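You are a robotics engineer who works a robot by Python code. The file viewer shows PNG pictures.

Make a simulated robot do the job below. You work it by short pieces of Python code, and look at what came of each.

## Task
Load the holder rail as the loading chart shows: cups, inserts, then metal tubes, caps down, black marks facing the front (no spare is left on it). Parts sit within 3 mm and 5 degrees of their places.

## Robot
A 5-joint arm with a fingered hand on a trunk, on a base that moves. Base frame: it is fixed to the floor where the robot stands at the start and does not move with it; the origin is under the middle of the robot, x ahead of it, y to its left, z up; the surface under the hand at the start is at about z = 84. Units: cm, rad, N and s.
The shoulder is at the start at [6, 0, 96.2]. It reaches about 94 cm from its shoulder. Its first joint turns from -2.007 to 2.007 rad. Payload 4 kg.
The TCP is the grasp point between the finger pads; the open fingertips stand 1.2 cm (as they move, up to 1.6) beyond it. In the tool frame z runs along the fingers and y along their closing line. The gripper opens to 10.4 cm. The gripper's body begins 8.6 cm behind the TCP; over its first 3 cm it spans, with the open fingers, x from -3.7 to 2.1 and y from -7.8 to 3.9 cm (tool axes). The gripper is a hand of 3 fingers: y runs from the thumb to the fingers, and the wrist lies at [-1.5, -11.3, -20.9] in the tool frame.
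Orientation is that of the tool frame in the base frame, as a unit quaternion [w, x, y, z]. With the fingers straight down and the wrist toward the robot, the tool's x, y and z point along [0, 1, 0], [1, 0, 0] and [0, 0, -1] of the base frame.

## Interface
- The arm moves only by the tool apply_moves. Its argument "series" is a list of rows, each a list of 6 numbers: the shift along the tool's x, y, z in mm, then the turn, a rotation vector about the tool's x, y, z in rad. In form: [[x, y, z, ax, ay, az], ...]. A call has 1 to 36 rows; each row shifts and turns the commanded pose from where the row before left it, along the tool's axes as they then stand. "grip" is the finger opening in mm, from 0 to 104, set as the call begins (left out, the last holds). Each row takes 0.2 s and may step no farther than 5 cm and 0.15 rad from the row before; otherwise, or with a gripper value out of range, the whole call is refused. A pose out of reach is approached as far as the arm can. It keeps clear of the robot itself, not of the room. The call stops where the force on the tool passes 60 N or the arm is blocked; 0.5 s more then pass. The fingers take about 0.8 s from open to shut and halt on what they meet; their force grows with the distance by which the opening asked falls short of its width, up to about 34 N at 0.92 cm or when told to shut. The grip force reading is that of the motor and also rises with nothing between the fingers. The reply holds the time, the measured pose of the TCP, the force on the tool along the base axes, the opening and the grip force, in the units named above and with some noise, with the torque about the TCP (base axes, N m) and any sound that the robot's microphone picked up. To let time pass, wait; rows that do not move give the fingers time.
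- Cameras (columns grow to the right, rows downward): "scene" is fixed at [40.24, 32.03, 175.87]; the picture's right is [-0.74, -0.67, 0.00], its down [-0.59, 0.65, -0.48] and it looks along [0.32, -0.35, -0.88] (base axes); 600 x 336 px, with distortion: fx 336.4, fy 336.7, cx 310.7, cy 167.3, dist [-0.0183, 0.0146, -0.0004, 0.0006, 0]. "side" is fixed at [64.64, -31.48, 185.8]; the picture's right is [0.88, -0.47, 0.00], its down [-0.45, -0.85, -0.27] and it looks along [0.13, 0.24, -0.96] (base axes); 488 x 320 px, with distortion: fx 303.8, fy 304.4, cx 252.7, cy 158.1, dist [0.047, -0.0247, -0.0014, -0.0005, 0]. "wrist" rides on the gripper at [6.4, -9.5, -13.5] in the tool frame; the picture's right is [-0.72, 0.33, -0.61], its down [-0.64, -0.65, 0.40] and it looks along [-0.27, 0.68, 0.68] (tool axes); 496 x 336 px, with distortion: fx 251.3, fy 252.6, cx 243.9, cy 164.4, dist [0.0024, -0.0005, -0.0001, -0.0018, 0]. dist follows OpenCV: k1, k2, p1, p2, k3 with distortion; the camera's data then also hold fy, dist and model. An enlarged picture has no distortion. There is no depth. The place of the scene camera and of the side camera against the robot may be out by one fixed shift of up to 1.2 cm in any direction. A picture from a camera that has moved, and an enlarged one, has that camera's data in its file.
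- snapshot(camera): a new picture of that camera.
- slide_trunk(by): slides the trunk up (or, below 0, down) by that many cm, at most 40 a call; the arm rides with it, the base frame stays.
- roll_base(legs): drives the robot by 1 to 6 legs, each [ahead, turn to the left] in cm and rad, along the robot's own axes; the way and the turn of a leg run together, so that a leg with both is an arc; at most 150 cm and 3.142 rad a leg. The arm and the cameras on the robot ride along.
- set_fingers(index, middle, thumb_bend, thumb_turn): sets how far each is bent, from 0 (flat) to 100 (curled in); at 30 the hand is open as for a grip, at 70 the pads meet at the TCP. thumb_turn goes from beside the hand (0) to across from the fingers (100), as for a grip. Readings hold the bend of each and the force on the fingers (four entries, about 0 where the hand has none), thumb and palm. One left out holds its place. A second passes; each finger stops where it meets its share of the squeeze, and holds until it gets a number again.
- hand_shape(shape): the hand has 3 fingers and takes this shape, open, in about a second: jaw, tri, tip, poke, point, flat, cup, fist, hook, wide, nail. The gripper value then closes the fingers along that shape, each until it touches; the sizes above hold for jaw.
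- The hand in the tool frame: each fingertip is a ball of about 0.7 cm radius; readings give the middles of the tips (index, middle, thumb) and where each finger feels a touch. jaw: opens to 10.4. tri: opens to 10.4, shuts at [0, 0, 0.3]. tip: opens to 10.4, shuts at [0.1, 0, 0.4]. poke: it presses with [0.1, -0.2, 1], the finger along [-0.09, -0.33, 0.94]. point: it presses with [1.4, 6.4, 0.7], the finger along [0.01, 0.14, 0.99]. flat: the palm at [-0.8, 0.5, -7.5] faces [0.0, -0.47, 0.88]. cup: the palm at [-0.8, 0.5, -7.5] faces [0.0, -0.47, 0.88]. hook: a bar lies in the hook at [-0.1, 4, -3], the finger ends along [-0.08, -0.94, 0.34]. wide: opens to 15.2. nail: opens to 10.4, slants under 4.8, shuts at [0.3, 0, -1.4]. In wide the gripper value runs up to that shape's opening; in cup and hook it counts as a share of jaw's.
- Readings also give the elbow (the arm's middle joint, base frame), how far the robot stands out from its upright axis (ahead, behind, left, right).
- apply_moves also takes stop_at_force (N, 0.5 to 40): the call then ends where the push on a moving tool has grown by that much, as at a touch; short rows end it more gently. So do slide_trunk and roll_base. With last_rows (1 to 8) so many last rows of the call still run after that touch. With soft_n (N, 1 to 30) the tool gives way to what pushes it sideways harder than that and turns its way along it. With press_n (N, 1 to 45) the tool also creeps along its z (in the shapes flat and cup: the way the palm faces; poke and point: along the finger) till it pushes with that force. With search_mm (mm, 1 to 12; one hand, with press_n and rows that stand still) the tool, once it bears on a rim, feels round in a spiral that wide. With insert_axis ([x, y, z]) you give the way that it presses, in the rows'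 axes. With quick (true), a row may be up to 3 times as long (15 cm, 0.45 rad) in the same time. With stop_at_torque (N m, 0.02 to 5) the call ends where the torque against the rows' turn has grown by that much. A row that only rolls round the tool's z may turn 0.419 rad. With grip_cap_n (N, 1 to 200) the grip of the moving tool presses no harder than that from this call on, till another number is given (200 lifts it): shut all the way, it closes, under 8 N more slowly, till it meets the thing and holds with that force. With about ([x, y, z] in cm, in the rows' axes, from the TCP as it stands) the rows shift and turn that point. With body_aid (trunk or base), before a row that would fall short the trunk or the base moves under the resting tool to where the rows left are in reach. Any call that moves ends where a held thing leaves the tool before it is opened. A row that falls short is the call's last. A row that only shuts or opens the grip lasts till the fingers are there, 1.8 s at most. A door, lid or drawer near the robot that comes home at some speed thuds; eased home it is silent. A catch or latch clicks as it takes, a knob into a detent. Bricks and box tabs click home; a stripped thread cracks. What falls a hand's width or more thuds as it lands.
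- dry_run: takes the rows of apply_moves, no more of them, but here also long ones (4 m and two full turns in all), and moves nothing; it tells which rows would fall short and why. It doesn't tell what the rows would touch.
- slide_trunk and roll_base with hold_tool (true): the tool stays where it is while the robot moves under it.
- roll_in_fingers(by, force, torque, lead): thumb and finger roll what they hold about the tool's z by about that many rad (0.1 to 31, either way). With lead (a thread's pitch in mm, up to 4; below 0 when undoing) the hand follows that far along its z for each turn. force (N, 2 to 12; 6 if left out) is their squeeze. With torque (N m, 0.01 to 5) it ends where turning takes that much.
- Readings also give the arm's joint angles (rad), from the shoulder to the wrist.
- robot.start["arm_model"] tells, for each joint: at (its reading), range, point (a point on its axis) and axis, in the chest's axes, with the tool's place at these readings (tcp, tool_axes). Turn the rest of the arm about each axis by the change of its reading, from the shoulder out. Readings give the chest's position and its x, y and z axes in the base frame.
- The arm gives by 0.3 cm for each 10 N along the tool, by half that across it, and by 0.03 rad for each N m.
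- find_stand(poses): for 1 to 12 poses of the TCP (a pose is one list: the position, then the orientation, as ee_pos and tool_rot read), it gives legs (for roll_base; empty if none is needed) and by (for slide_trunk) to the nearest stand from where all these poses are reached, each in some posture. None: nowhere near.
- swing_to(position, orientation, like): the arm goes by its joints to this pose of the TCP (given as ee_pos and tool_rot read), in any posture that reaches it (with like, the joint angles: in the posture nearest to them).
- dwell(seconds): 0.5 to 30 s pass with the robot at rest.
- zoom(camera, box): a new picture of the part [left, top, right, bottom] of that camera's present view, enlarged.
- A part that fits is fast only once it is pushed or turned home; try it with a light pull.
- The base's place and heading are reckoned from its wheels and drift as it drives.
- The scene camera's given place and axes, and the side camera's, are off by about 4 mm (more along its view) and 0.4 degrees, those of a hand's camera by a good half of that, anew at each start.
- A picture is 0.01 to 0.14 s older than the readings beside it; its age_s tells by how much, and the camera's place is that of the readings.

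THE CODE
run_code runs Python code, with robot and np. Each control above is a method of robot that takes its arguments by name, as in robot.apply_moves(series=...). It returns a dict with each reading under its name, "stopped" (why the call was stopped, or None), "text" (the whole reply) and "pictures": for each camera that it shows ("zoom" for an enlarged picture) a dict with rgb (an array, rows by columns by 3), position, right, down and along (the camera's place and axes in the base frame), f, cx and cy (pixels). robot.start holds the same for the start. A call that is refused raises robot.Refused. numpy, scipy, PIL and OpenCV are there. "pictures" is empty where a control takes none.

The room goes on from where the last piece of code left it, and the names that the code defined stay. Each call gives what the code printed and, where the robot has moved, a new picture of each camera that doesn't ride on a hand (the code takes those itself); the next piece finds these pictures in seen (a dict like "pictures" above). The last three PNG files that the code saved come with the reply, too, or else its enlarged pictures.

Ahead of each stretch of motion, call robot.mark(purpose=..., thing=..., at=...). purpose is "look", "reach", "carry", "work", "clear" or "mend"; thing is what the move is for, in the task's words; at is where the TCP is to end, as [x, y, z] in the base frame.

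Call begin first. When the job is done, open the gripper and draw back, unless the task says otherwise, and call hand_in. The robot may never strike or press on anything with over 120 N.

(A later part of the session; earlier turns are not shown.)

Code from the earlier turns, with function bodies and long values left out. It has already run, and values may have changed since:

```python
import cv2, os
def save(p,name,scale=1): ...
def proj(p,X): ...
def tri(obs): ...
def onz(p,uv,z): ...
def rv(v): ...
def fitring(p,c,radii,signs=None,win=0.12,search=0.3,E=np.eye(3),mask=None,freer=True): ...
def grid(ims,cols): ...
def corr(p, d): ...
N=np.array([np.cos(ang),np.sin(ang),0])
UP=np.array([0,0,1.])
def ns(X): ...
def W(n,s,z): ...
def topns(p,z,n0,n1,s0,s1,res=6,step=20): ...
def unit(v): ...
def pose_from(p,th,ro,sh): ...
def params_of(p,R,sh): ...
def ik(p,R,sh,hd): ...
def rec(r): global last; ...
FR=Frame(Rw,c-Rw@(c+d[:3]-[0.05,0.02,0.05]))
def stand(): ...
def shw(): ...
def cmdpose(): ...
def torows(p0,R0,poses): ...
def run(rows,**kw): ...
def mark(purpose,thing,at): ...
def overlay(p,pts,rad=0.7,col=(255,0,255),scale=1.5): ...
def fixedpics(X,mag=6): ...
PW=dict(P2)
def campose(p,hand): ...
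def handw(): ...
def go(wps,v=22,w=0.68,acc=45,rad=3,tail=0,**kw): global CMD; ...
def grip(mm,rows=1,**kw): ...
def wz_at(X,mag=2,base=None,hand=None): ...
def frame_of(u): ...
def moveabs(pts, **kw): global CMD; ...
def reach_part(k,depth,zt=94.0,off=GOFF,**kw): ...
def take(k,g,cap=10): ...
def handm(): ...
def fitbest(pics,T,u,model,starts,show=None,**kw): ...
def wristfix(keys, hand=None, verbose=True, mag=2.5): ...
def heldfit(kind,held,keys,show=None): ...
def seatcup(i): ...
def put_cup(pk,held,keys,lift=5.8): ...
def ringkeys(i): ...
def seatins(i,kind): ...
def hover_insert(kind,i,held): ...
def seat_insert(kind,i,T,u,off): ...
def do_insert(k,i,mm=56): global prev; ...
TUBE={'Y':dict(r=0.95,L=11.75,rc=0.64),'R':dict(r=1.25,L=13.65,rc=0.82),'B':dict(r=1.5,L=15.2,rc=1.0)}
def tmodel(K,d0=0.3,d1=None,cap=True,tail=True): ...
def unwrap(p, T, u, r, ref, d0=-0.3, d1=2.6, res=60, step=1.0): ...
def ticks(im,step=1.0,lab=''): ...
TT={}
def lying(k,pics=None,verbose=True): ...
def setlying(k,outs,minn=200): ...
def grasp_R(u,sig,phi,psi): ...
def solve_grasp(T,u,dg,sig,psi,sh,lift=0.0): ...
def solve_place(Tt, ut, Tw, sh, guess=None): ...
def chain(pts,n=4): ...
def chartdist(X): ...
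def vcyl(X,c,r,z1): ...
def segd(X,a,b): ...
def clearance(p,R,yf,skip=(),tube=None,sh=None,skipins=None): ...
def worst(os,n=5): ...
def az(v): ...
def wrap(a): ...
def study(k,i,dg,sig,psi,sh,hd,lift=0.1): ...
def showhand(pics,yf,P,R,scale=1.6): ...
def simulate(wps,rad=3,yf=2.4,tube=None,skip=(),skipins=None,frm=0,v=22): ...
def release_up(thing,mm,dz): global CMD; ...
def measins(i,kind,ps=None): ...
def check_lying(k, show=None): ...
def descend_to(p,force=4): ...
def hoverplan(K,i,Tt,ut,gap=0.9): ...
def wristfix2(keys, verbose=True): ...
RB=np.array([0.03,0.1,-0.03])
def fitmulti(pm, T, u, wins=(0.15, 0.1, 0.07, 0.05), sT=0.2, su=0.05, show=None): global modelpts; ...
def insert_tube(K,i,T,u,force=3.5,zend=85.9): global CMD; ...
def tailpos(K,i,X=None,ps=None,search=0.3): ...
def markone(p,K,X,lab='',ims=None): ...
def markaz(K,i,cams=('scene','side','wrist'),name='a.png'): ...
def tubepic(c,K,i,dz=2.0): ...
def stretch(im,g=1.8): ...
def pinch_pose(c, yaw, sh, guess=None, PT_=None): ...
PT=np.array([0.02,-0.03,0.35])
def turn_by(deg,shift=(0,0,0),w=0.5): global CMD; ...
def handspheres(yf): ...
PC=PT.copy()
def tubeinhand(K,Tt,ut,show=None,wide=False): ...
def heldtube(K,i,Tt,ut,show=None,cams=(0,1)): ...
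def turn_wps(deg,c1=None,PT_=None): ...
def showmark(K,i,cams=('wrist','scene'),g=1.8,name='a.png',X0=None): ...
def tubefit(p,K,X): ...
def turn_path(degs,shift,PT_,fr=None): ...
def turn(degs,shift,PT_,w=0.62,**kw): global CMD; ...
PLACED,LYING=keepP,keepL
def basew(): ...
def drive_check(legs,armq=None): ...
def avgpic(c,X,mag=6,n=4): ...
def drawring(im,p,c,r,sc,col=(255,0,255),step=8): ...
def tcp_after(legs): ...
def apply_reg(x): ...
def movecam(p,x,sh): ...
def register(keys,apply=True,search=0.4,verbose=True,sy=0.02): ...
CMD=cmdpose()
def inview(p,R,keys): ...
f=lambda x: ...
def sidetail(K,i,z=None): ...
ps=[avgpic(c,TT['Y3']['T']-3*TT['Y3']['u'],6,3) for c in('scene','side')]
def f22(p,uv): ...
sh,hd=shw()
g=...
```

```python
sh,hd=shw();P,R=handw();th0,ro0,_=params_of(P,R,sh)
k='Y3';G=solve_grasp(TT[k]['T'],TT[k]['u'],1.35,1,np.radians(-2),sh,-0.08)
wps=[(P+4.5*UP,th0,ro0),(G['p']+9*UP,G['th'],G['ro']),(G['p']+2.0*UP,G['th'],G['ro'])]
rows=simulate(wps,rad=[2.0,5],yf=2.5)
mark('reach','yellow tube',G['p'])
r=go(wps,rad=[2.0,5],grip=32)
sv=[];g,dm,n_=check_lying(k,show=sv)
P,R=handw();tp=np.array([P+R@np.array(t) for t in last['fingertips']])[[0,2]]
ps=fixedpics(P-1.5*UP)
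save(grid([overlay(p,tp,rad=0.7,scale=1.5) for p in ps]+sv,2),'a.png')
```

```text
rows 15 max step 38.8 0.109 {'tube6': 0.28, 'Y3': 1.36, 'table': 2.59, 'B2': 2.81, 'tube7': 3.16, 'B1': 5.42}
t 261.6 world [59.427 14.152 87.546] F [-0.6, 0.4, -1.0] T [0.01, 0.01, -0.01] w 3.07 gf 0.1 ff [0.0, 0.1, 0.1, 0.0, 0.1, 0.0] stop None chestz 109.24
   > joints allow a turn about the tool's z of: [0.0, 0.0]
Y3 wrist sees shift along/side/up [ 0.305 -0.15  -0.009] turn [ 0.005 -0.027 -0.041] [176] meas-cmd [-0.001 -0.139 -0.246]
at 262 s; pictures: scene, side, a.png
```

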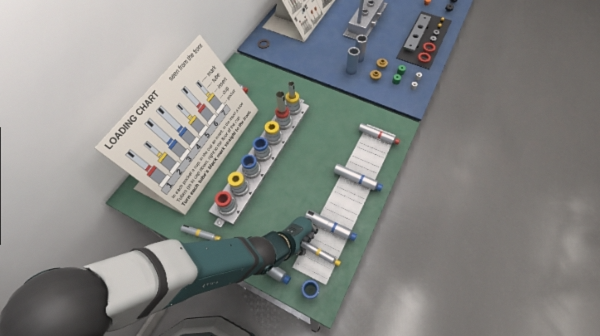

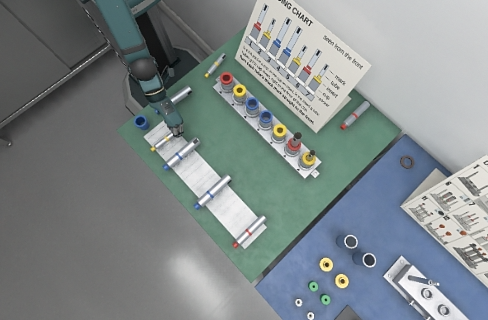

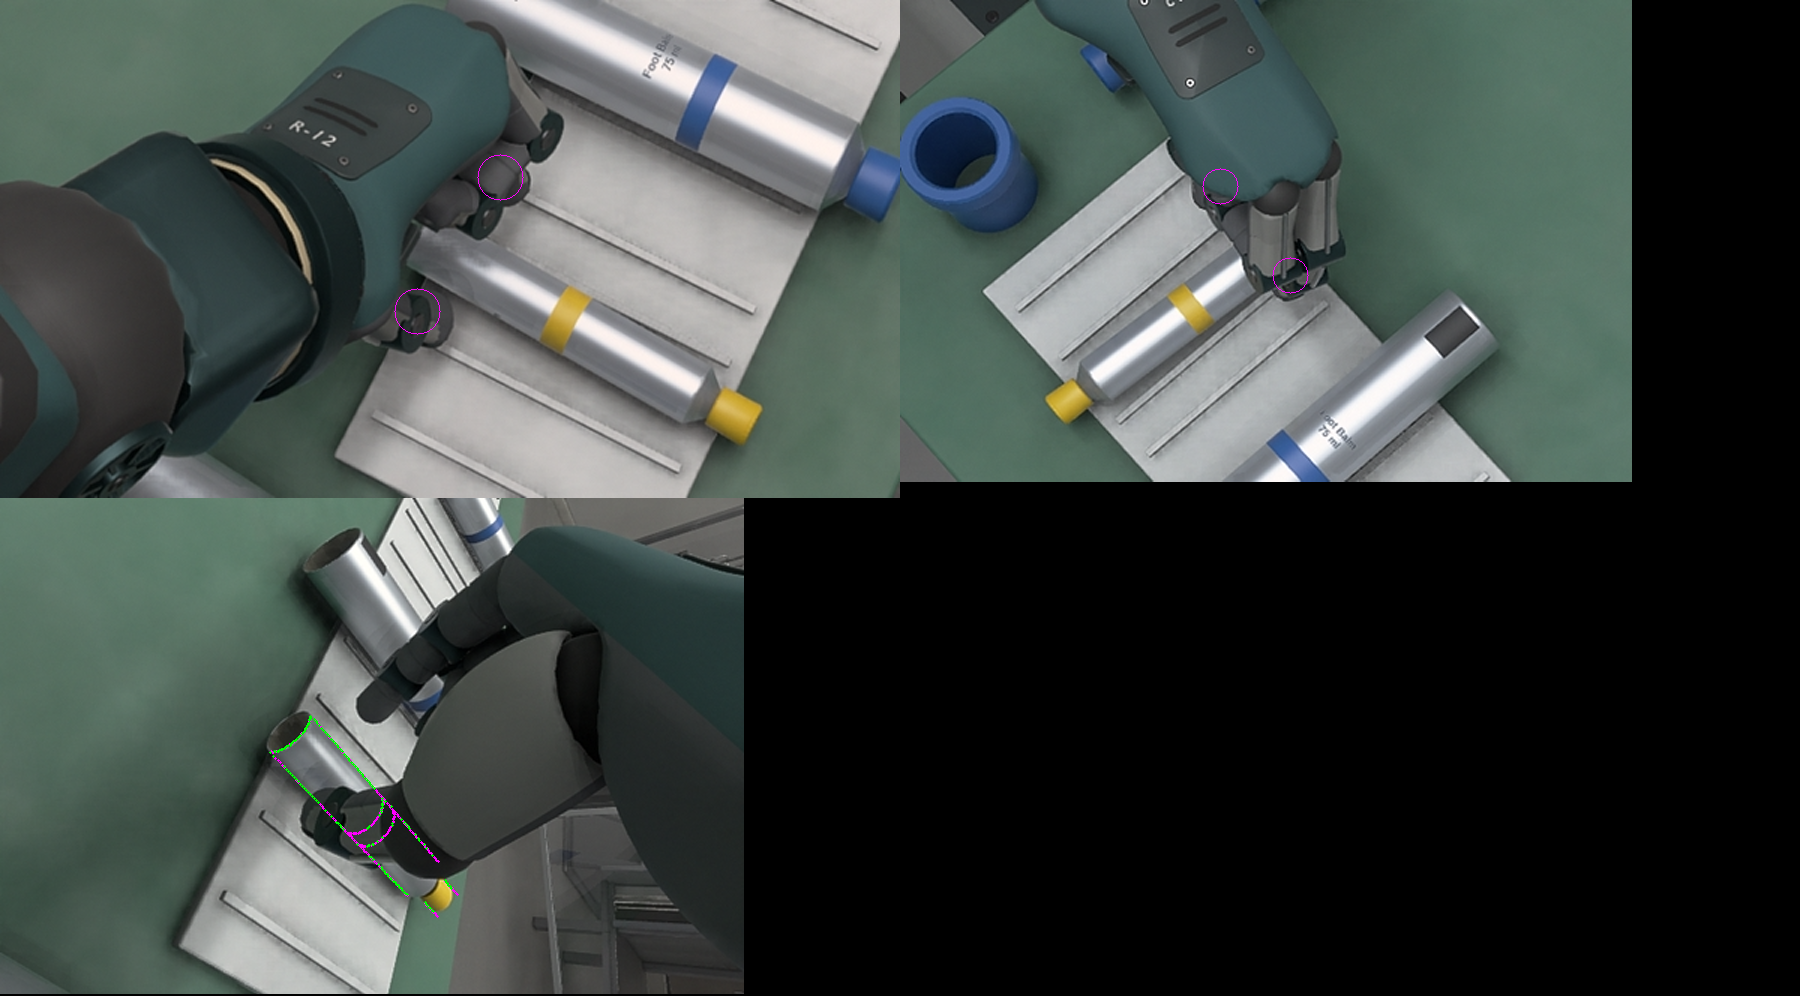

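```python
def handfix_lying(keys,show=None,d0=None):
    # hand shift (true - commanded) from lying tubes whose place is known; orientation kept
    hand=handw();dm=(FR.w(last['ee_pos'])-hand[0]-RB) if d0 is None else d0;A=np.eye(3)/0.2**2;b=np.zeros(3)
    for k in keys:
        K=k[0];T,u=TT[k]['T'],TT[k]['u'];r_=TUBE[K]['r']
        p=corr(wz_at(T-1.0*u,3.2),np.r_[dm,0,0,0]);e=unit(T-p['position']);e1,e2=frame_of(e)
        m=[('ring',0,r_,0,'near'),('ring',0,r_,0,'far'),('sil',0.2,2.8,r_)]
        o=fitbest([p],T,u,m,[a*e1+b_*e2 for a in(-.25,0,.25) for b_ in(-.25,0,.25)],wins=(0.2,0.1,0.06,0.05),sT=0.2,su=0.002,show=show)
        s_=o[0]-T;print('  ',k,s_,'along view',round(s_@e,3),o[2]);Wm=(np.eye(3)-np.outer(e,e))/0.03**2+np.outer(e,e)/0.25**2;A+=Wm;b+=Wm@(-s_)
    return dm+np.linalg.solve(A,b)
sv=[];d=handfix_lying(['Y3','B2'],sv);print('hand shift',d,ns(d))
pw=corr(wz_at(TT['Y3']['T'],1.6),np.r_[d,0,0,0])
pts=[W(61.746,4.796,84.45),W(61.235,3.175,84.68),W(61.25,0.458,84.68),W(61.236,-3.09,84.68),W(61.23,-4.907,84.68)]
P,R=handw();tp=np.array([P+d+R@np.array(t) for t in last['fingertips']])[[0,2]]
save(grid([overlay(pw,pts,rad=0.08,scale=1.5),overlay(ps[0],tp,rad=0.7,scale=1.5)]+sv,2),'a.png')
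```

```text
Y3 [ 0.296 -0.238 -0.126] along view 0.132 [117]
   B2 [ 0.332 -0.16  -0.046] along view 0.129 [116]
hand shift [-0.329  0.031 -0.134] [-0.309  0.117 -0.134]
at 262 s; pictures: a.png
```

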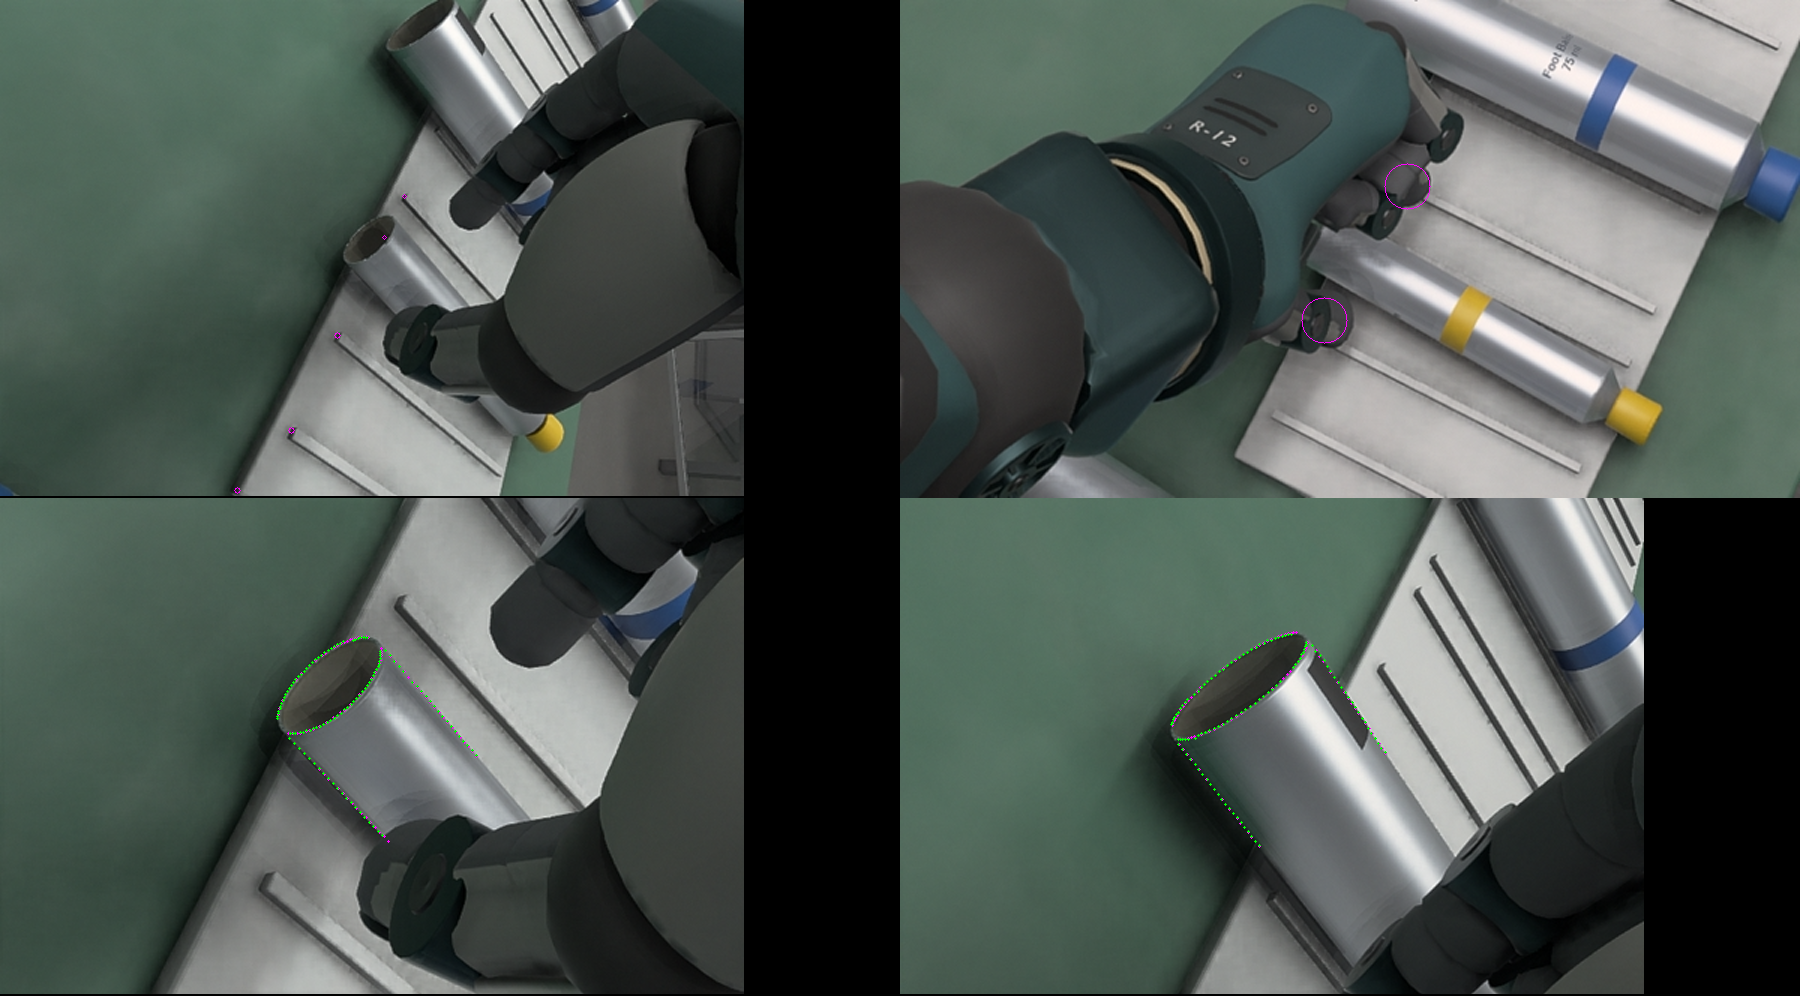

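```python
r=descend_to(G['p']-d*np.array([1,1,0.7]),force=2.5)
d2=handfix_lying(['Y3','B2'],d0=d);P,R=handw();print('shift',d2,'pinch point - tube axis',ns(P+d2+R@PC-(TT[k]['T']-1.35*TT[k]['u'])))
```

```text
t 263.4 world [59.746 14.316 85.736] F [-0.9, 0.0, 1.7] T [0.05, -0.01, 0.04] w 3.12 gf 0.0 ff [0.0, 0.0, 0.0, 0.1, 2.1, 0.0] stop None chestz 109.25
   > touch: [-, -, [0.13, -2.56, 1.17]]
   > joints allow a turn about the tool's z of: [0.0, 0.0]
   Y3 [-0.003 -0.234 -0.111] along view 0.229 [108]
   B2 [ 0.046 -0.226 -0.115] along view 0.248 [113]
shift [-0.372  0.19  -0.075] pinch point - tube axis [ 0.001  0.164 -0.061]
at 263 s; pictures: scene, side, 1066_zoom.png, 1067_zoom.png
```

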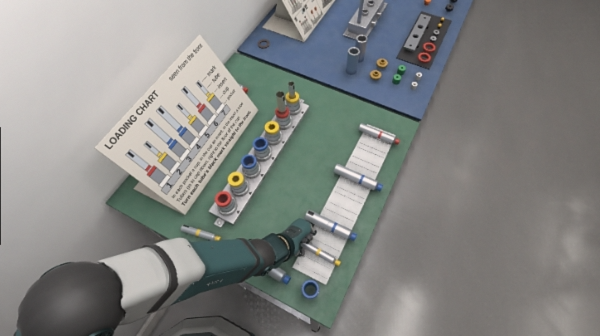

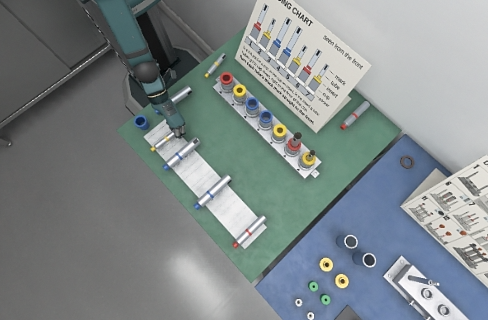

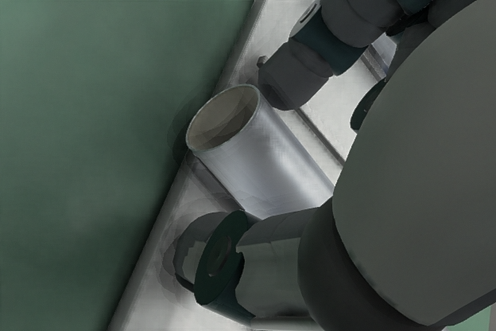

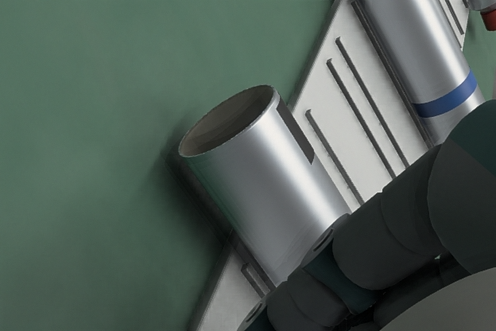

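```python
r=grip(0,rows=1,grip_cap_n=5)
P,R=handw();print(last['fingertips'])
Tt0=R.T@(TT[k]['T']-P-d2);ut0=R.T@TT[k]['u']
sv=[];Tt,ut,n_=tubeinhand('Y',Tt0,ut0,show=sv);print(Tt0,ut0,'->',Tt,ut,n_)
save(grid(sv,1),'a.png')
```

```text
t 264.9 world [59.727 14.294 85.746] F [0.0, -0.4, 2.2] T [0.02, 0.03, 0.01] w 1.83 gf 5.0 ff [4.1, 0.1, 0.0, 0.0, 4.5, 0.1] stop None chestz 109.25
   > mean force: [-0.25, -0.1, 2.03]
   > touch: [[0.11, 1.2, 1.21], -, [-0.14, -2.56, 1.09]]
   > joints allow a turn about the tool's z of: [0.0, 0.0]
[[0.07, 1.05, 0.39], [-0.91, -0.25, -4.84], [-0.05, -2.45, 0.33]]
[ 1.306  0.144 -0.086] [ 0.959  0.006 -0.282] -> [ 1.281 -0.436  0.035] [ 0.96  -0.062 -0.275] [162]
at 265 s; pictures: scene, side, a.png
```

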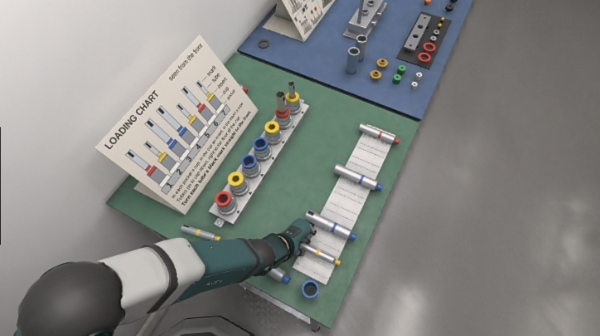

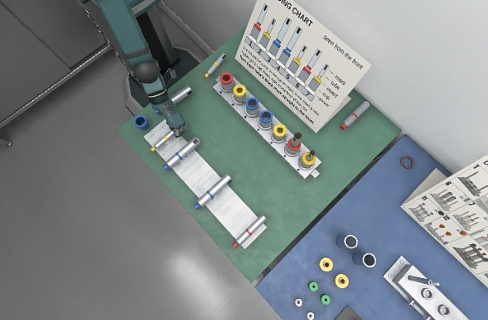

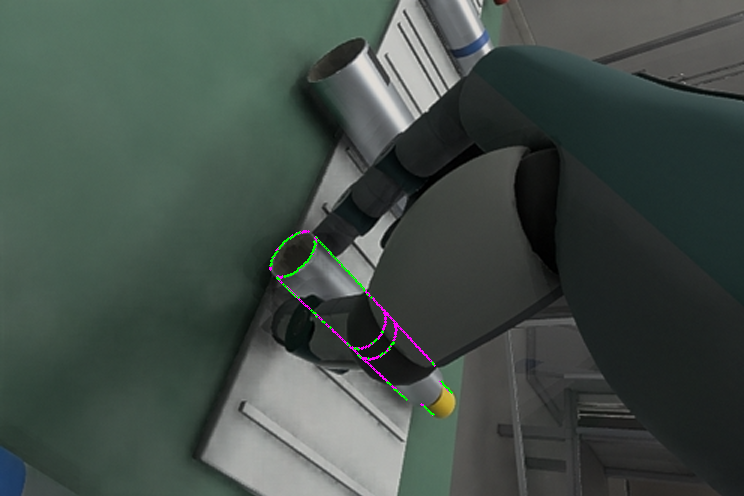

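```python
P,R=handw();mark('mend','yellow tube',P+0.15*UP)
r=moveabs([P+0.15*UP+0.1*N]*4,grip_cap_n=4)
print(last['fingertips'])
sv=[];Tt,ut,n_=tubeinhand('Y',Tt,ut,show=sv);print('->',Tt,ut,n_,'axis at x=0',Tt-ut*Tt[0]/ut[0])
save(grid(sv,1),'a.png')
```

```text
t 266.0 world [59.917 14.308 85.676] F [-2.2, 1.7, 1.6] T [-0.02, 0.04, 0.0] w 1.92 gf 3.8 ff [2.7, 0.0, 0.0, 0.1, 4.4, 0.0] stop None chestz 109.24
   > mean force: [-1.65, 0.96, 1.17]
   > touch: [[0.17, 1.17, 1.14], -, [-0.18, -2.55, 1.06]]
   > joints allow a turn about the tool's z of: [0.0, 0.0]
[[0.07, 1.05, 0.39], [-0.79, -0.3, -5.51], [-0.05, -2.45, 0.33]]
-> [ 1.297 -0.611 -0.088] [ 0.961 -0.053 -0.271] [187] axis at x=0 [ 0.    -0.539  0.277]
at 266 s; pictures: scene, side, a.png
```

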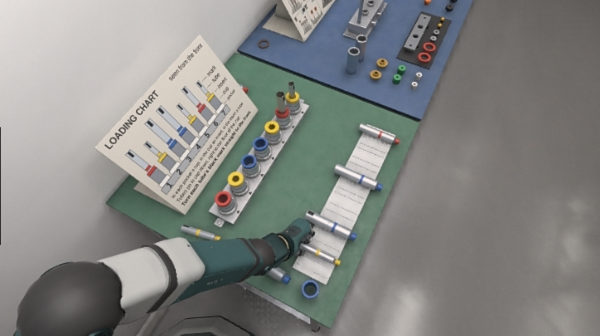

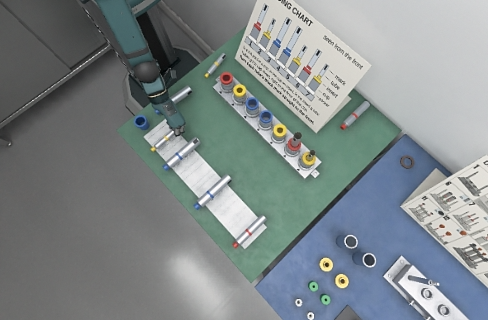

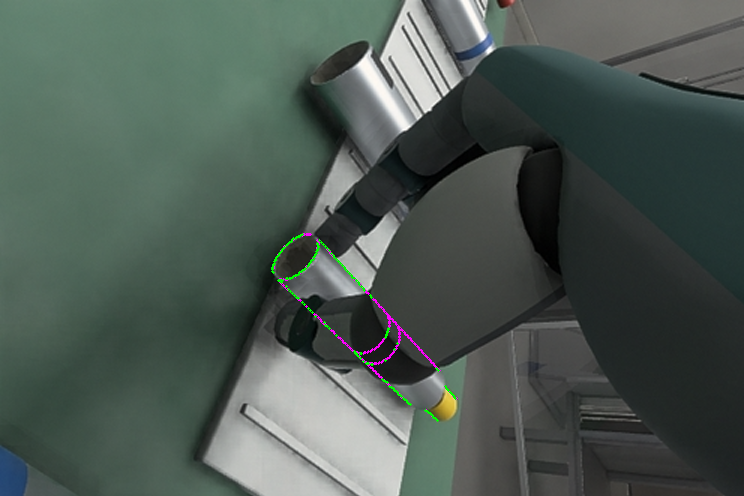

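```python
P,R=handw()
r=moveabs([P+0.15*UP]*4)
print(last['fingertips'])
sv=[];Tt,ut,n_=tubeinhand('Y',Tt,ut,show=sv);print('->',Tt,ut,n_,'axis at x=0',Tt-ut*Tt[0]/ut[0])
save(grid(sv,1),'a.png')
```

```text
t 266.9 world [59.765 14.327 85.956] F [-0.4, 2.6, 1.3] T [0.06, 0.01, -0.01] w 1.92 gf 4.6 ff [1.0, 0.0, 0.1, 0.0, 3.7, 0.1] stop None chestz 109.24
   > mean force: [-0.71, 2.47, -0.05]
   > touch: [[0.13, 0.19, 0.33], -, [0.2, -2.36, 0.88]]
   > joints allow a turn about the tool's z of: [0.0, 0.0]
[[0.21, 0.8, 0.33], [-0.79, -0.3, -5.51], [0.06, -2.29, 0.25]]
-> [ 1.29  -0.691  0.085] [ 0.954 -0.077 -0.289] [179] axis at x=0 [ 0.    -0.586  0.475]
at 267 s; pictures: scene, side, a.png
```

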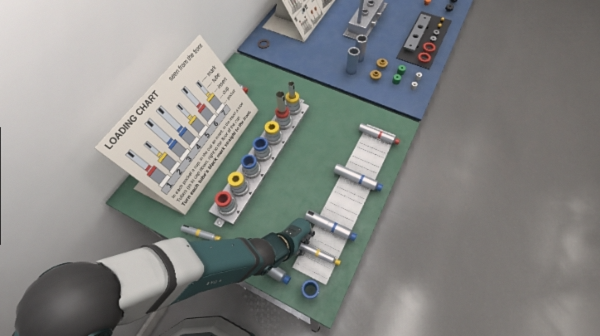

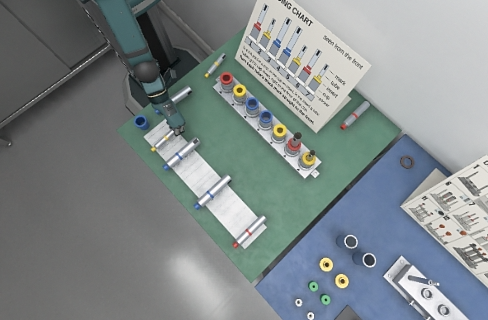

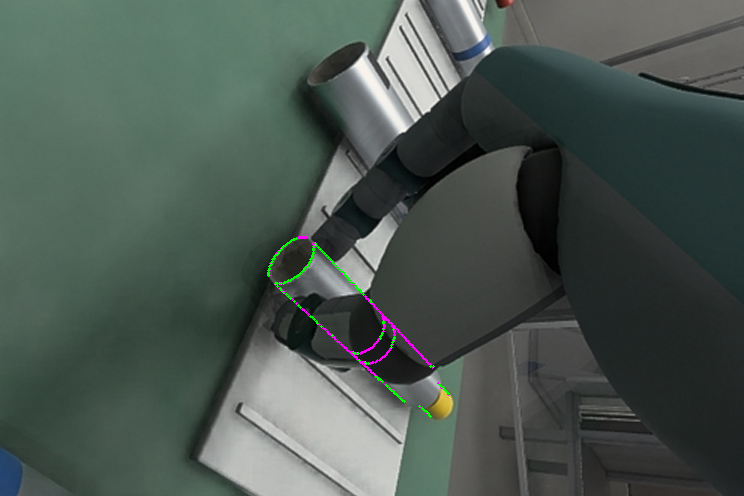

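```python
P,R=handw();mark('carry','yellow tube',hoverplan('Y',5,np.array([1.3,-.3,0]),np.array([.96,0,-.28]))['p'])
r=moveabs([P+0.2*UP,P+0.45*UP,P+0.45*UP,P+0.45*UP],grip_cap_n=5)
print(last['fingertips'])
sv=[];Tt,ut,n_=tubeinhand('Y',Tt,ut,show=sv);print('->',Tt,ut,n_,'axis at x=0',Tt-ut*Tt[0]/ut[0])
ps=fixedpics(P-4*N)
save(grid(sv+[cv2.resize(p['rgb'],None,fx=1.5,fy=1.5) for p in ps],2),'a.png')
```

```text
t 268.0 world [59.695 14.322 86.406] F [-0.1, -0.3, 0.3] T [-0.02, 0.0, -0.03] w 1.25 gf 3.2 ff [3.1, 0.1, 0.0, 0.1, 3.1, 0.0] stop None chestz 109.24
   > mean force: [-0.04, -0.05, -0.19]
   > touch: [[0.09, 0.3, 0.46], -, [0.02, -1.41, 0.36]]
   > joints allow a turn about the tool's z of: [0.0, 0.0]
[[0.12, 0.83, 0.42], [-0.73, -0.37, -5.36], [-0.01, -2.22, 0.27]]
-> [ 1.265 -0.59   0.106] [ 0.949 -0.024 -0.315] [234] axis at x=0 [ 0.    -0.558  0.526]
at 268 s; pictures: scene, side, a.png
```

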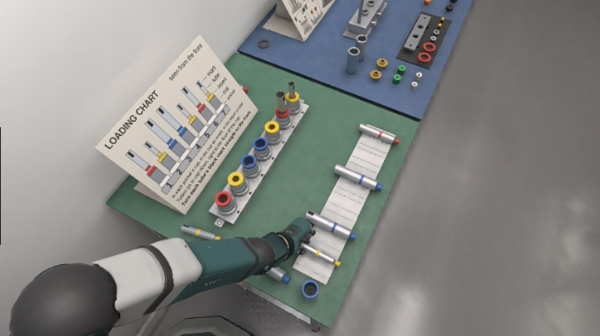

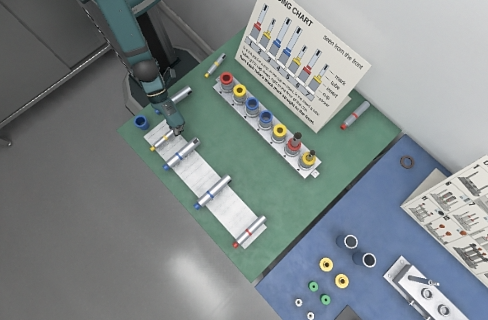

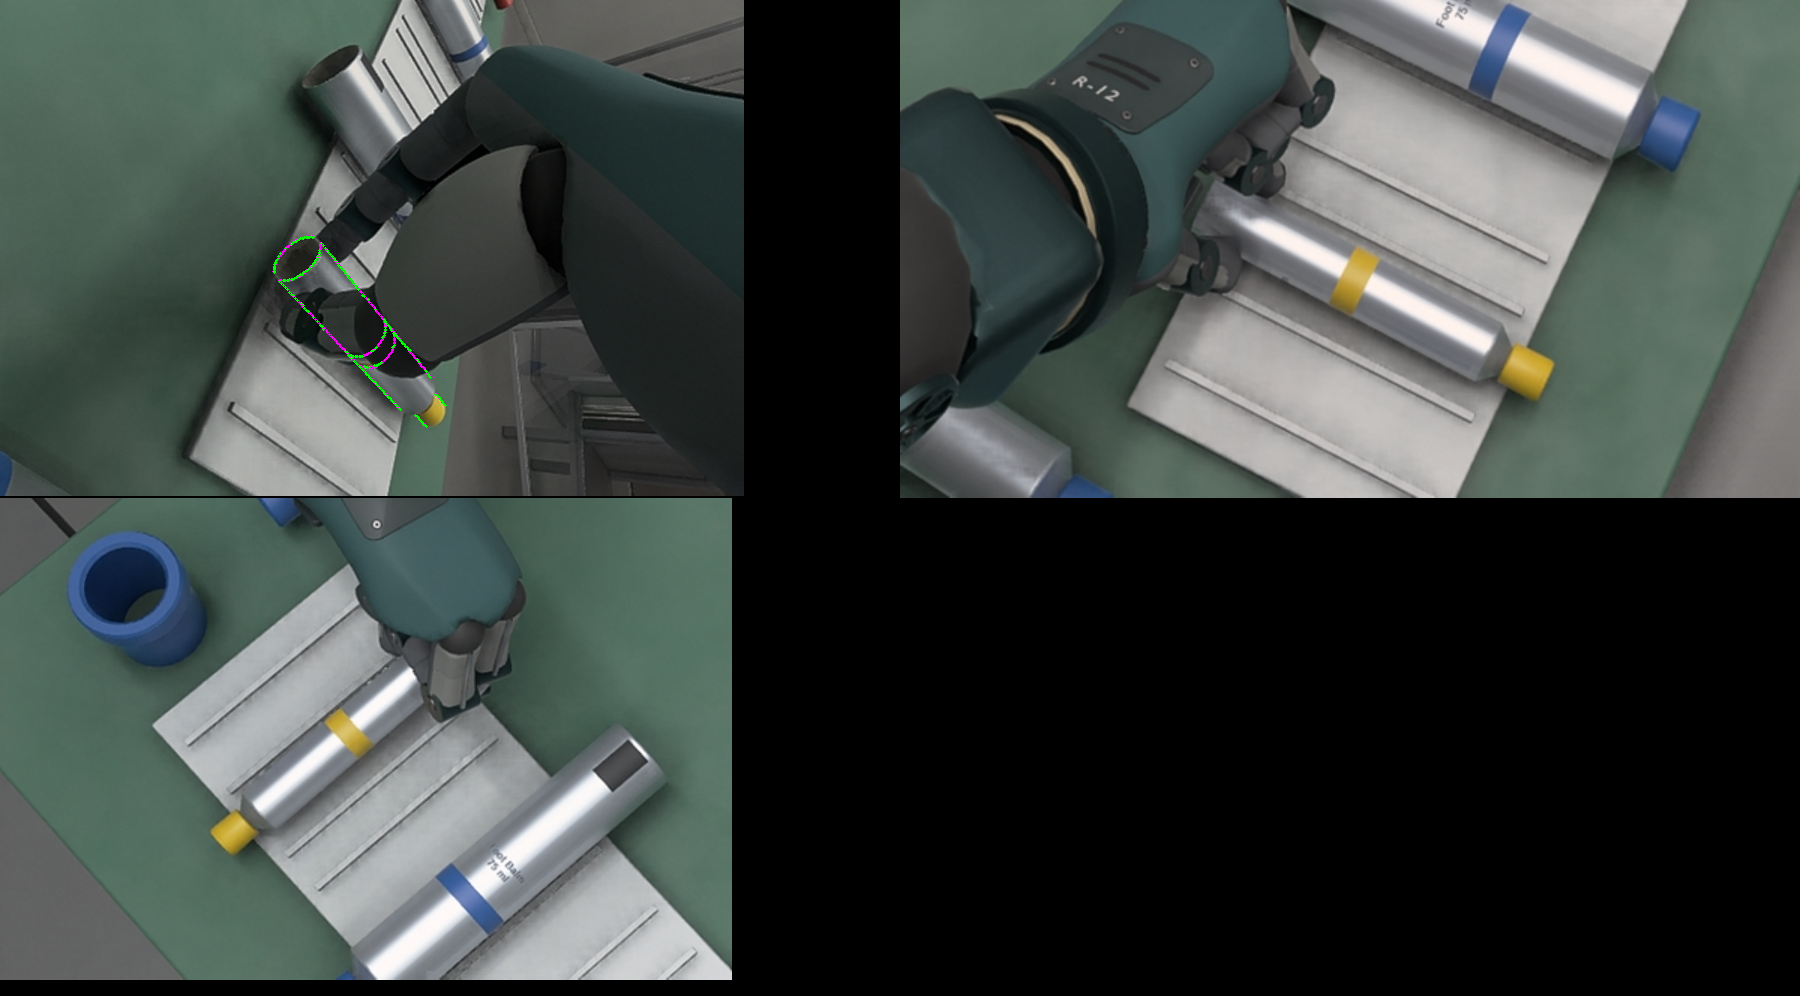

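```python
q=robot.snapshot(camera='wrist');print([k_ for k_ in q if k_!='pictures'])
print({k_:q[k_] for k_ in q if k_ in('touch','fingertips','finger forces','grip_force','grip_width','clock')})
for j in range(4):
    q=robot.snapshot(camera='wrist');print({k_:q[k_] for k_ in q if k_ in('touch','fingertips','finger forces','grip_force','grip_width','clock')})
H=hoverplan('Y',5,Tt,ut,gap=1.0);print(H['p'],H['th'],H['ro'],G['th'],G['ro'])
P,R=handw();th0,ro0,_=params_of(P,R,sh)
wps=[(P+9*UP,th0,ro0),(0.45*P+0.55*H['p']+np.r_[0,0,10.5]-2*N,0.3*th0+0.7*H['th'],0.3*ro0+0.7*H['ro']),(H['p']+1.5*UP,H['th'],H['ro']),(H['p'],H['th'],H['ro'])]
rows=simulate(wps,rad=[6,10,1.4],yf=1.6,tube=(Tt,ut,'Y'),skip=('Y3',),frm=2)
print([w[0] for w in wps])
```

```text
['stopped', 'text', 'taken']
{}
{}
{}
{}
{}
[ 89.949  -4.435 103.499] 1.840264733386339 1.3929218585849068 2.410847073709495 -0.4364131857935292
rows 18 max step 41.2 0.135 {'held-ins5': 0.73, 'held-ins4': 3.63, 'held-ins6': 3.67, 'held-tube6': 4.25, 'tube6': 4.66, 'B2': 5.85}
[array([59.822, 14.186, 95.606]), array([ 74.463,   3.416, 106.397]), array([ 89.949,  -4.435, 104.999]), array([ 89.949,  -4.435, 103.499])]
at 268 s; pictures: none, as the robot has not moved
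```

```python
mark('carry','yellow tube',H['p']-6.6*UP)
r=go(wps,rad=[6,10,1.4],v=21,grip=0,grip_cap_n=5)
LYING.remove('Y3')
print(last['fingertips'])
sv=[];T,u,d=heldtube('Y',5,Tt,ut,show=sv)
save(grid(sv,2),'a.png')
```

```text
t 272.6 world [ 89.649  -4.508 103.256] F [0.1, 0.8, 0.2] T [0.02, 0.01, 0.0] w 1.07 gf 4.4 ff [4.6, 0.0, 0.0, 0.0, 4.8, 0.1] stop None chestz 109.24
   > touch: [[0.23, 0.27, 0.49], -, [0.04, -1.54, 0.5]]
   > joints allow a turn about the tool's z of: [0.524, 0.0]
[[0.11, 0.6, 0.36], [-0.82, -0.19, -5.62], [-0.06, -2.19, 0.3]]
   ring i5 [-0.134 -0.033 -0.034] [195]
   ring i6 [-0.047  0.094 -0.065] [71]
   ring i7 [-0.052 -0.044 -0.022] [71]
   tail [ 90.682  -4.423 104.544] [0.895 1.002] 0.72
   tail [ 90.659  -4.42  104.544] [0.871 0.969] 0.93
   tail tri [ 90.664  -4.419 104.555] 0.009
  camshift [-0.199 -0.149 -0.193] 1 
  wrist [ 90.595  -4.361 104.544] [ 0.027 -0.028  0.999] [166] cap off [-0.406  0.245  0.873] 
  all [ 90.706  -4.487 104.45 ] [ 0.045 -0.027  0.999] [176, 173, 175] cap off [-0.503  0.109  0.786]
at 273 s; pictures: scene, side, a.png
```

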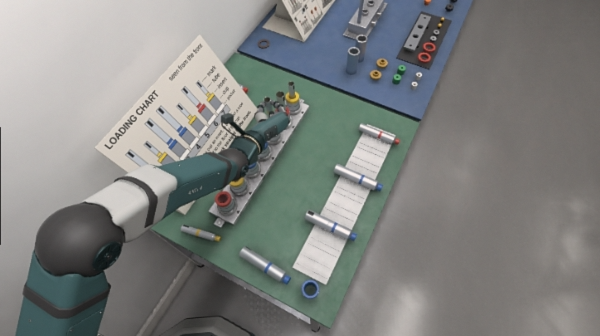

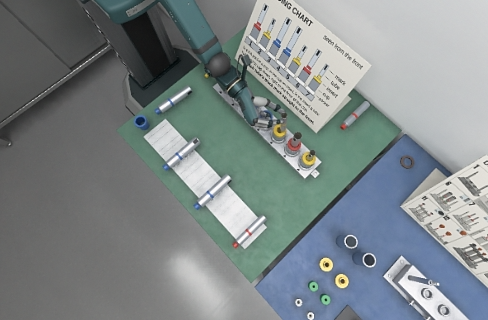

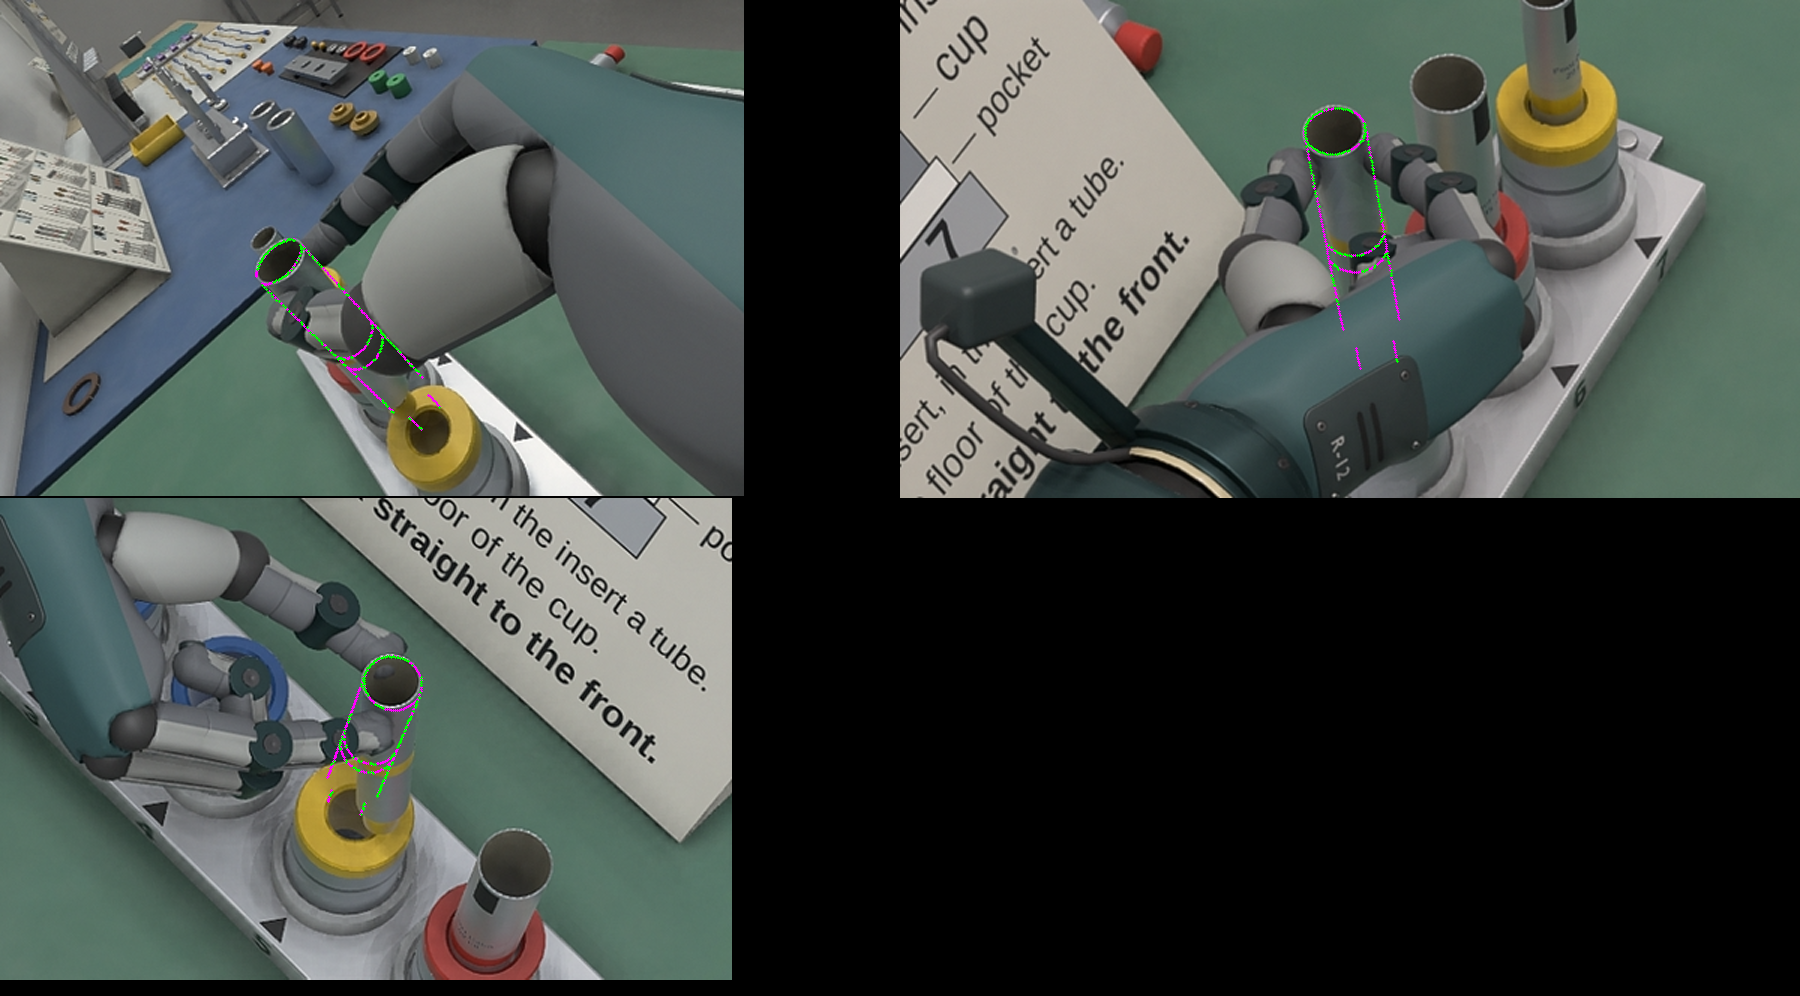

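```python
def heldtube2(K,i,Tt,ut,show=None,angs=(-0.3,-0.22,-0.15,-0.08,0,0.08,0.15)):
    P,R=handw(); d,nv=wristfix2(['i%d'%j for j in(i,i-1,i+1,i-2,i+2)]); r=TUBE[K]['r'];L=TUBE[K]['L']
    T=P+R@Tt+d;u=R@ut; pw=corr(wz_at(T-6*u,1.3),np.r_[d,0,0,0]);ps=fixedpics(T-5.5*u);obs=[]
    mw=tmodel(K,d0=0.2,tail=True)+[('ring',0,r,0,'far')];mf=[('ring',0,r-0.01,0,'all')]+tmodel(K,d0=0.2,tail=False)
    for p in ps:
        try:
            c,rr,q=fitring(p,T,[r-0.06,r+0.02],signs=[1,-1],search=0.6,win=0.08)
            if q>0.45: obs.append((p,proj(p,c)))
        except Exception: pass
    T1=T
    if len(obs)==2: T1,e=tri(obs);print('   tail tri',T1,round(e,3))
    elif len(obs)==1: T1=onz(obs[0][0],obs[0][1],T[2])
    pm=[(pw,mw)]+[(p,mf) for p in ps];res=[]
    for a in angs:
        o=fitmulti(pm,T1,rv(R[:,1]*a)@u,wins=(0.25,0.15,0.08,0.05),sT=0.06,su=0.06);res.append(o);print('   ',a,o[0],o[1],o[2])
    best=max(res,key=lambda o:sum(o[2]))
    T2,u2,n2=fitmulti(pm,best[0],best[1],wins=(0.05,),show=show)
    print('  camshift',d,nv,'all',T2,u2,n2,'cap off',T2-L*u2-PW['i%d'%i],'ut',R.T@u2);return T2,u2,d
sv=[];T,u,d=heldtube2('Y',5,Tt,ut,show=sv)
save(grid(sv,2),'a.png')
```

```text
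ring i5 [-0.134 -0.034 -0.036] [193]
   ring i6 [-0.012  0.032 -0.115] [68]
   ring i7 [-0.054 -0.025 -0.01 ] [74]
   tail tri [ 90.678  -4.424 104.53 ] 0.009
    -0.3 [ 90.695  -4.404 104.526] [ 0.24  -0.151  0.959] [108, 114, 144]
    -0.22 [ 90.676  -4.425 104.501] [ 0.165 -0.107  0.981] [122, 120, 141]
    -0.15 [ 90.691  -4.39  104.497] [ 0.115 -0.081  0.99 ] [124, 136, 167]
    -0.08 [ 90.702  -4.379 104.522] [ 0.075 -0.03   0.997] [181, 148, 154]
    0 [ 90.704  -4.498 104.443] [-0.003 -0.014  1.   ] [184, 167, 182]
    0.08 [ 90.671  -4.477 104.521] [-0.041  0.059  0.997] [200, 193, 259]
    0.15 [ 90.602  -4.408 104.464] [-0.119  0.092  0.989] [108, 160, 153]
  camshift [-0.199 -0.149 -0.192] 1 all [ 90.669  -4.477 104.522] [-0.041  0.059  0.997] [202, 189, 261] cap off [ 0.456 -0.884  0.872] ut [ 0.924 -0.047 -0.379]
at 273 s; pictures: a.png
```

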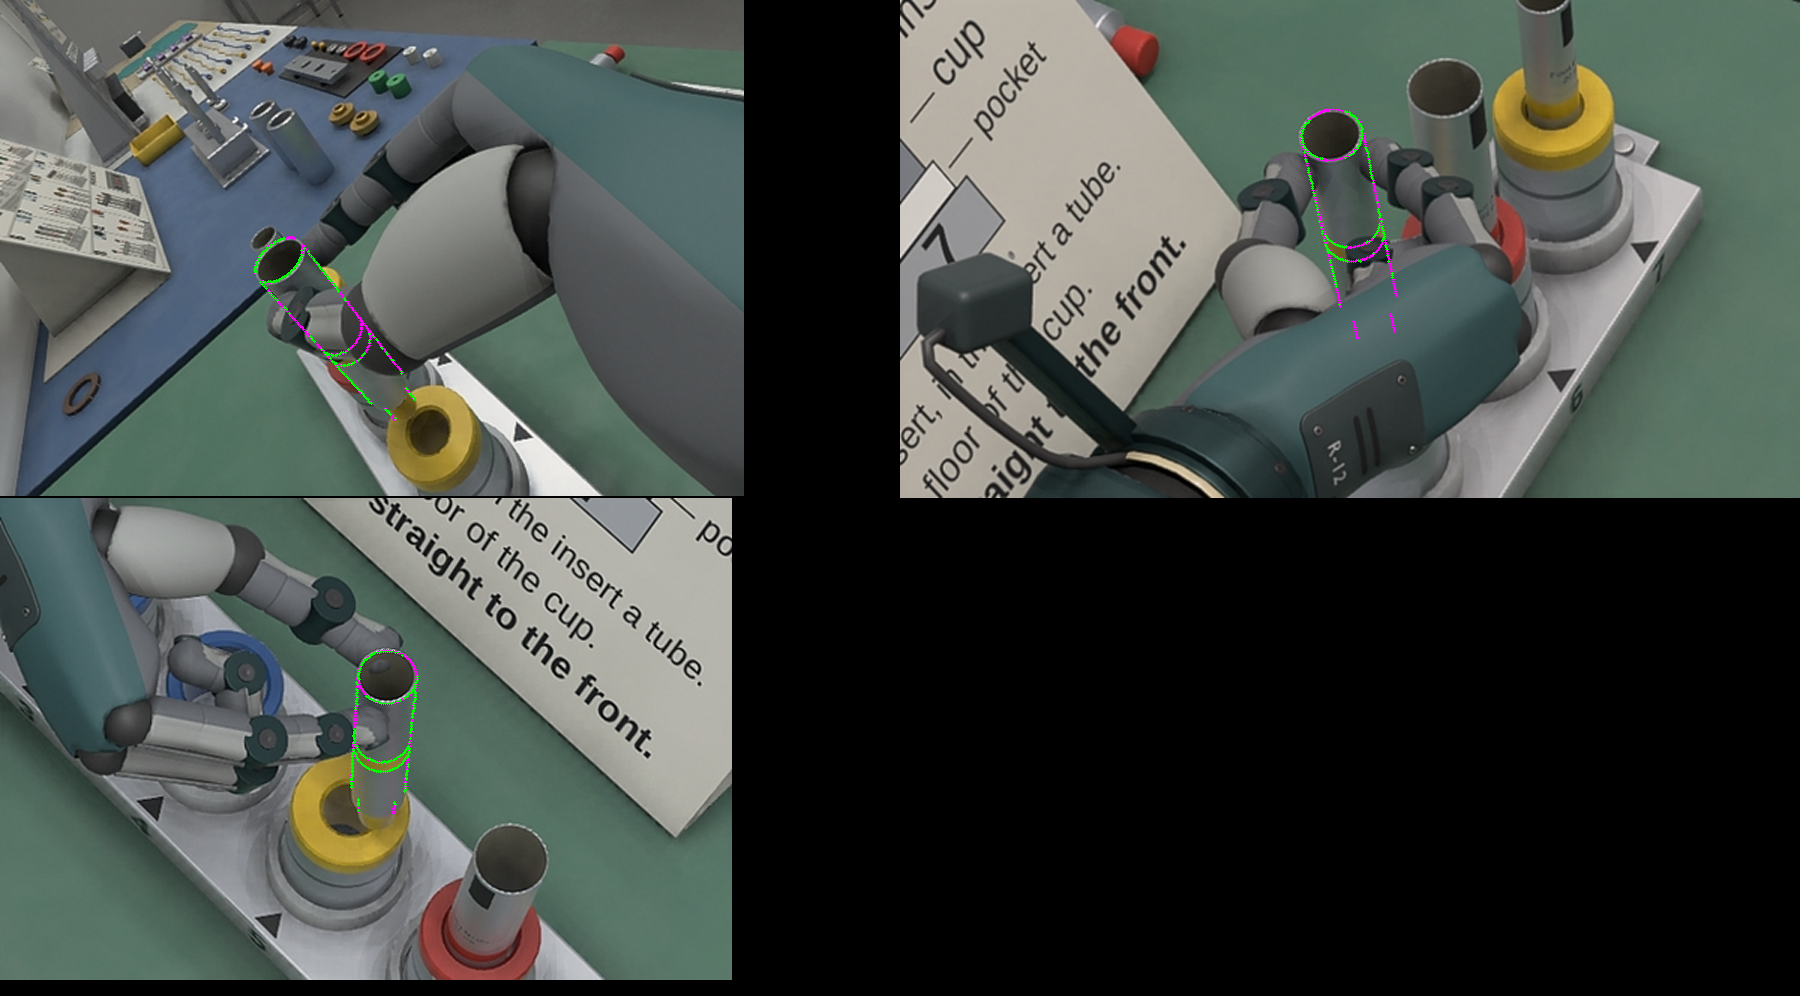

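```python
def insert_tube2(K,i,T,u,force=3,zend=86.47,cxy=None):
    global CMD
    P,R=handw();Tt=R.T@(T-P);ut=R.T@u;L=TUBE[K]['L'];sh,hd=shw();th,ro,_=params_of(P,R,sh)
    c0=PW['i%d'%i][:2];c1=PW['p%d'%i][:2];zb=(T-L*u)[2];n=int(np.ceil((zb-0.6-zend)/0.5))
    zs=np.r_[zb-0.1,zb-0.25,np.linspace(zb-0.6,zend,n+1)];poses=[]
    for j,z in enumerate(zs):
        f=np.clip((90.0-z)/3,0,1);o=solve_place(Tt,ut,np.r_[(1-f)*(0.7*c0+0.3*c1)+f*c1,z+L],sh,(th,ro))
        if j==0: o['p']=0.6*o['p']+0.4*(P-0.1*UP);o['th']=0.6*o['th']+0.4*th;o['ro']=0.6*o['ro']+0.4*ro
        po=FR.o(o['p']);poses.append((po,pose_from(po,o['th'],o['ro'],stand()[0])))
    print(worst([clearance(FR.w(a),FR.R.T@b,TUBE[K]['r']+0.9,sh=sh) for a,b in poses],4))
    r=run(torows(*CMD,poses),stop_at_force=force); CMD=cmdpose() if r['stopped'] else poses[-1]
    P,R=handw();print('cap end z about',(P+R@Tt)[2]-L,'y az',az(R[:,1])); return Tt,ut
Tt,ut=insert_tube2('Y',5,T,u)
print(tailpos('Y',5)[0]-np.r_[PW['p5'][:2],0])
o_,ims=showmark('Y',5,cams=('wrist','scene','side'),name='b.png')
ps=fixedpics(np.r_[PW['p5'][:2],94.5]);pw=wz_at(np.r_[PW['p5'][:2],95],2)
save(grid([cv2.resize(p['rgb'],None,fx=1.5,fy=1.5) for p in ps+[pw]],2),'a.png')
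```

```text
{'tube6': 3.67, 'ins5': 4.09, 'ins4': 4.76, 'ins6': 5.22}
t 276.6 world [90.061 -4.108 97.066] F [-0.5, 0.1, 0.1] T [-0.01, -0.03, -0.01] w 0.96 gf 3.1 ff [3.1, 0.1, 0.0, 0.0, 3.0, 0.1] stop None chestz 109.24
   > touch: [[0.15, 0.2, 0.62], -, [0.07, -1.49, 0.42]]
   > joints allow a turn about the tool's z of: [0.0, 0.0]
cap end z about 86.47 y az -141.68630331835132
[ 0.195  0.052 98.253]
   wrist 5 tail [ 0.314 -0.051 98.045] [0.042 0.003 0.999] 0.68 centre by edge [(-127.7, -1, 0.38, 0.011), (-177.6, 1, 0.3, 0.062)]
   scene 5 tail [ 0.325 -0.047 98.073] [0.033 0.012 0.999] 0.69 centre by edge []
   side 5 tail [ 0.274  0.153 98.066] [0.027 0.027 0.999] 0.84 centre by edge [(23.8, 1, 0.97, 0.01)]
at 277 s; pictures: scene, side, b.png, a.png
```

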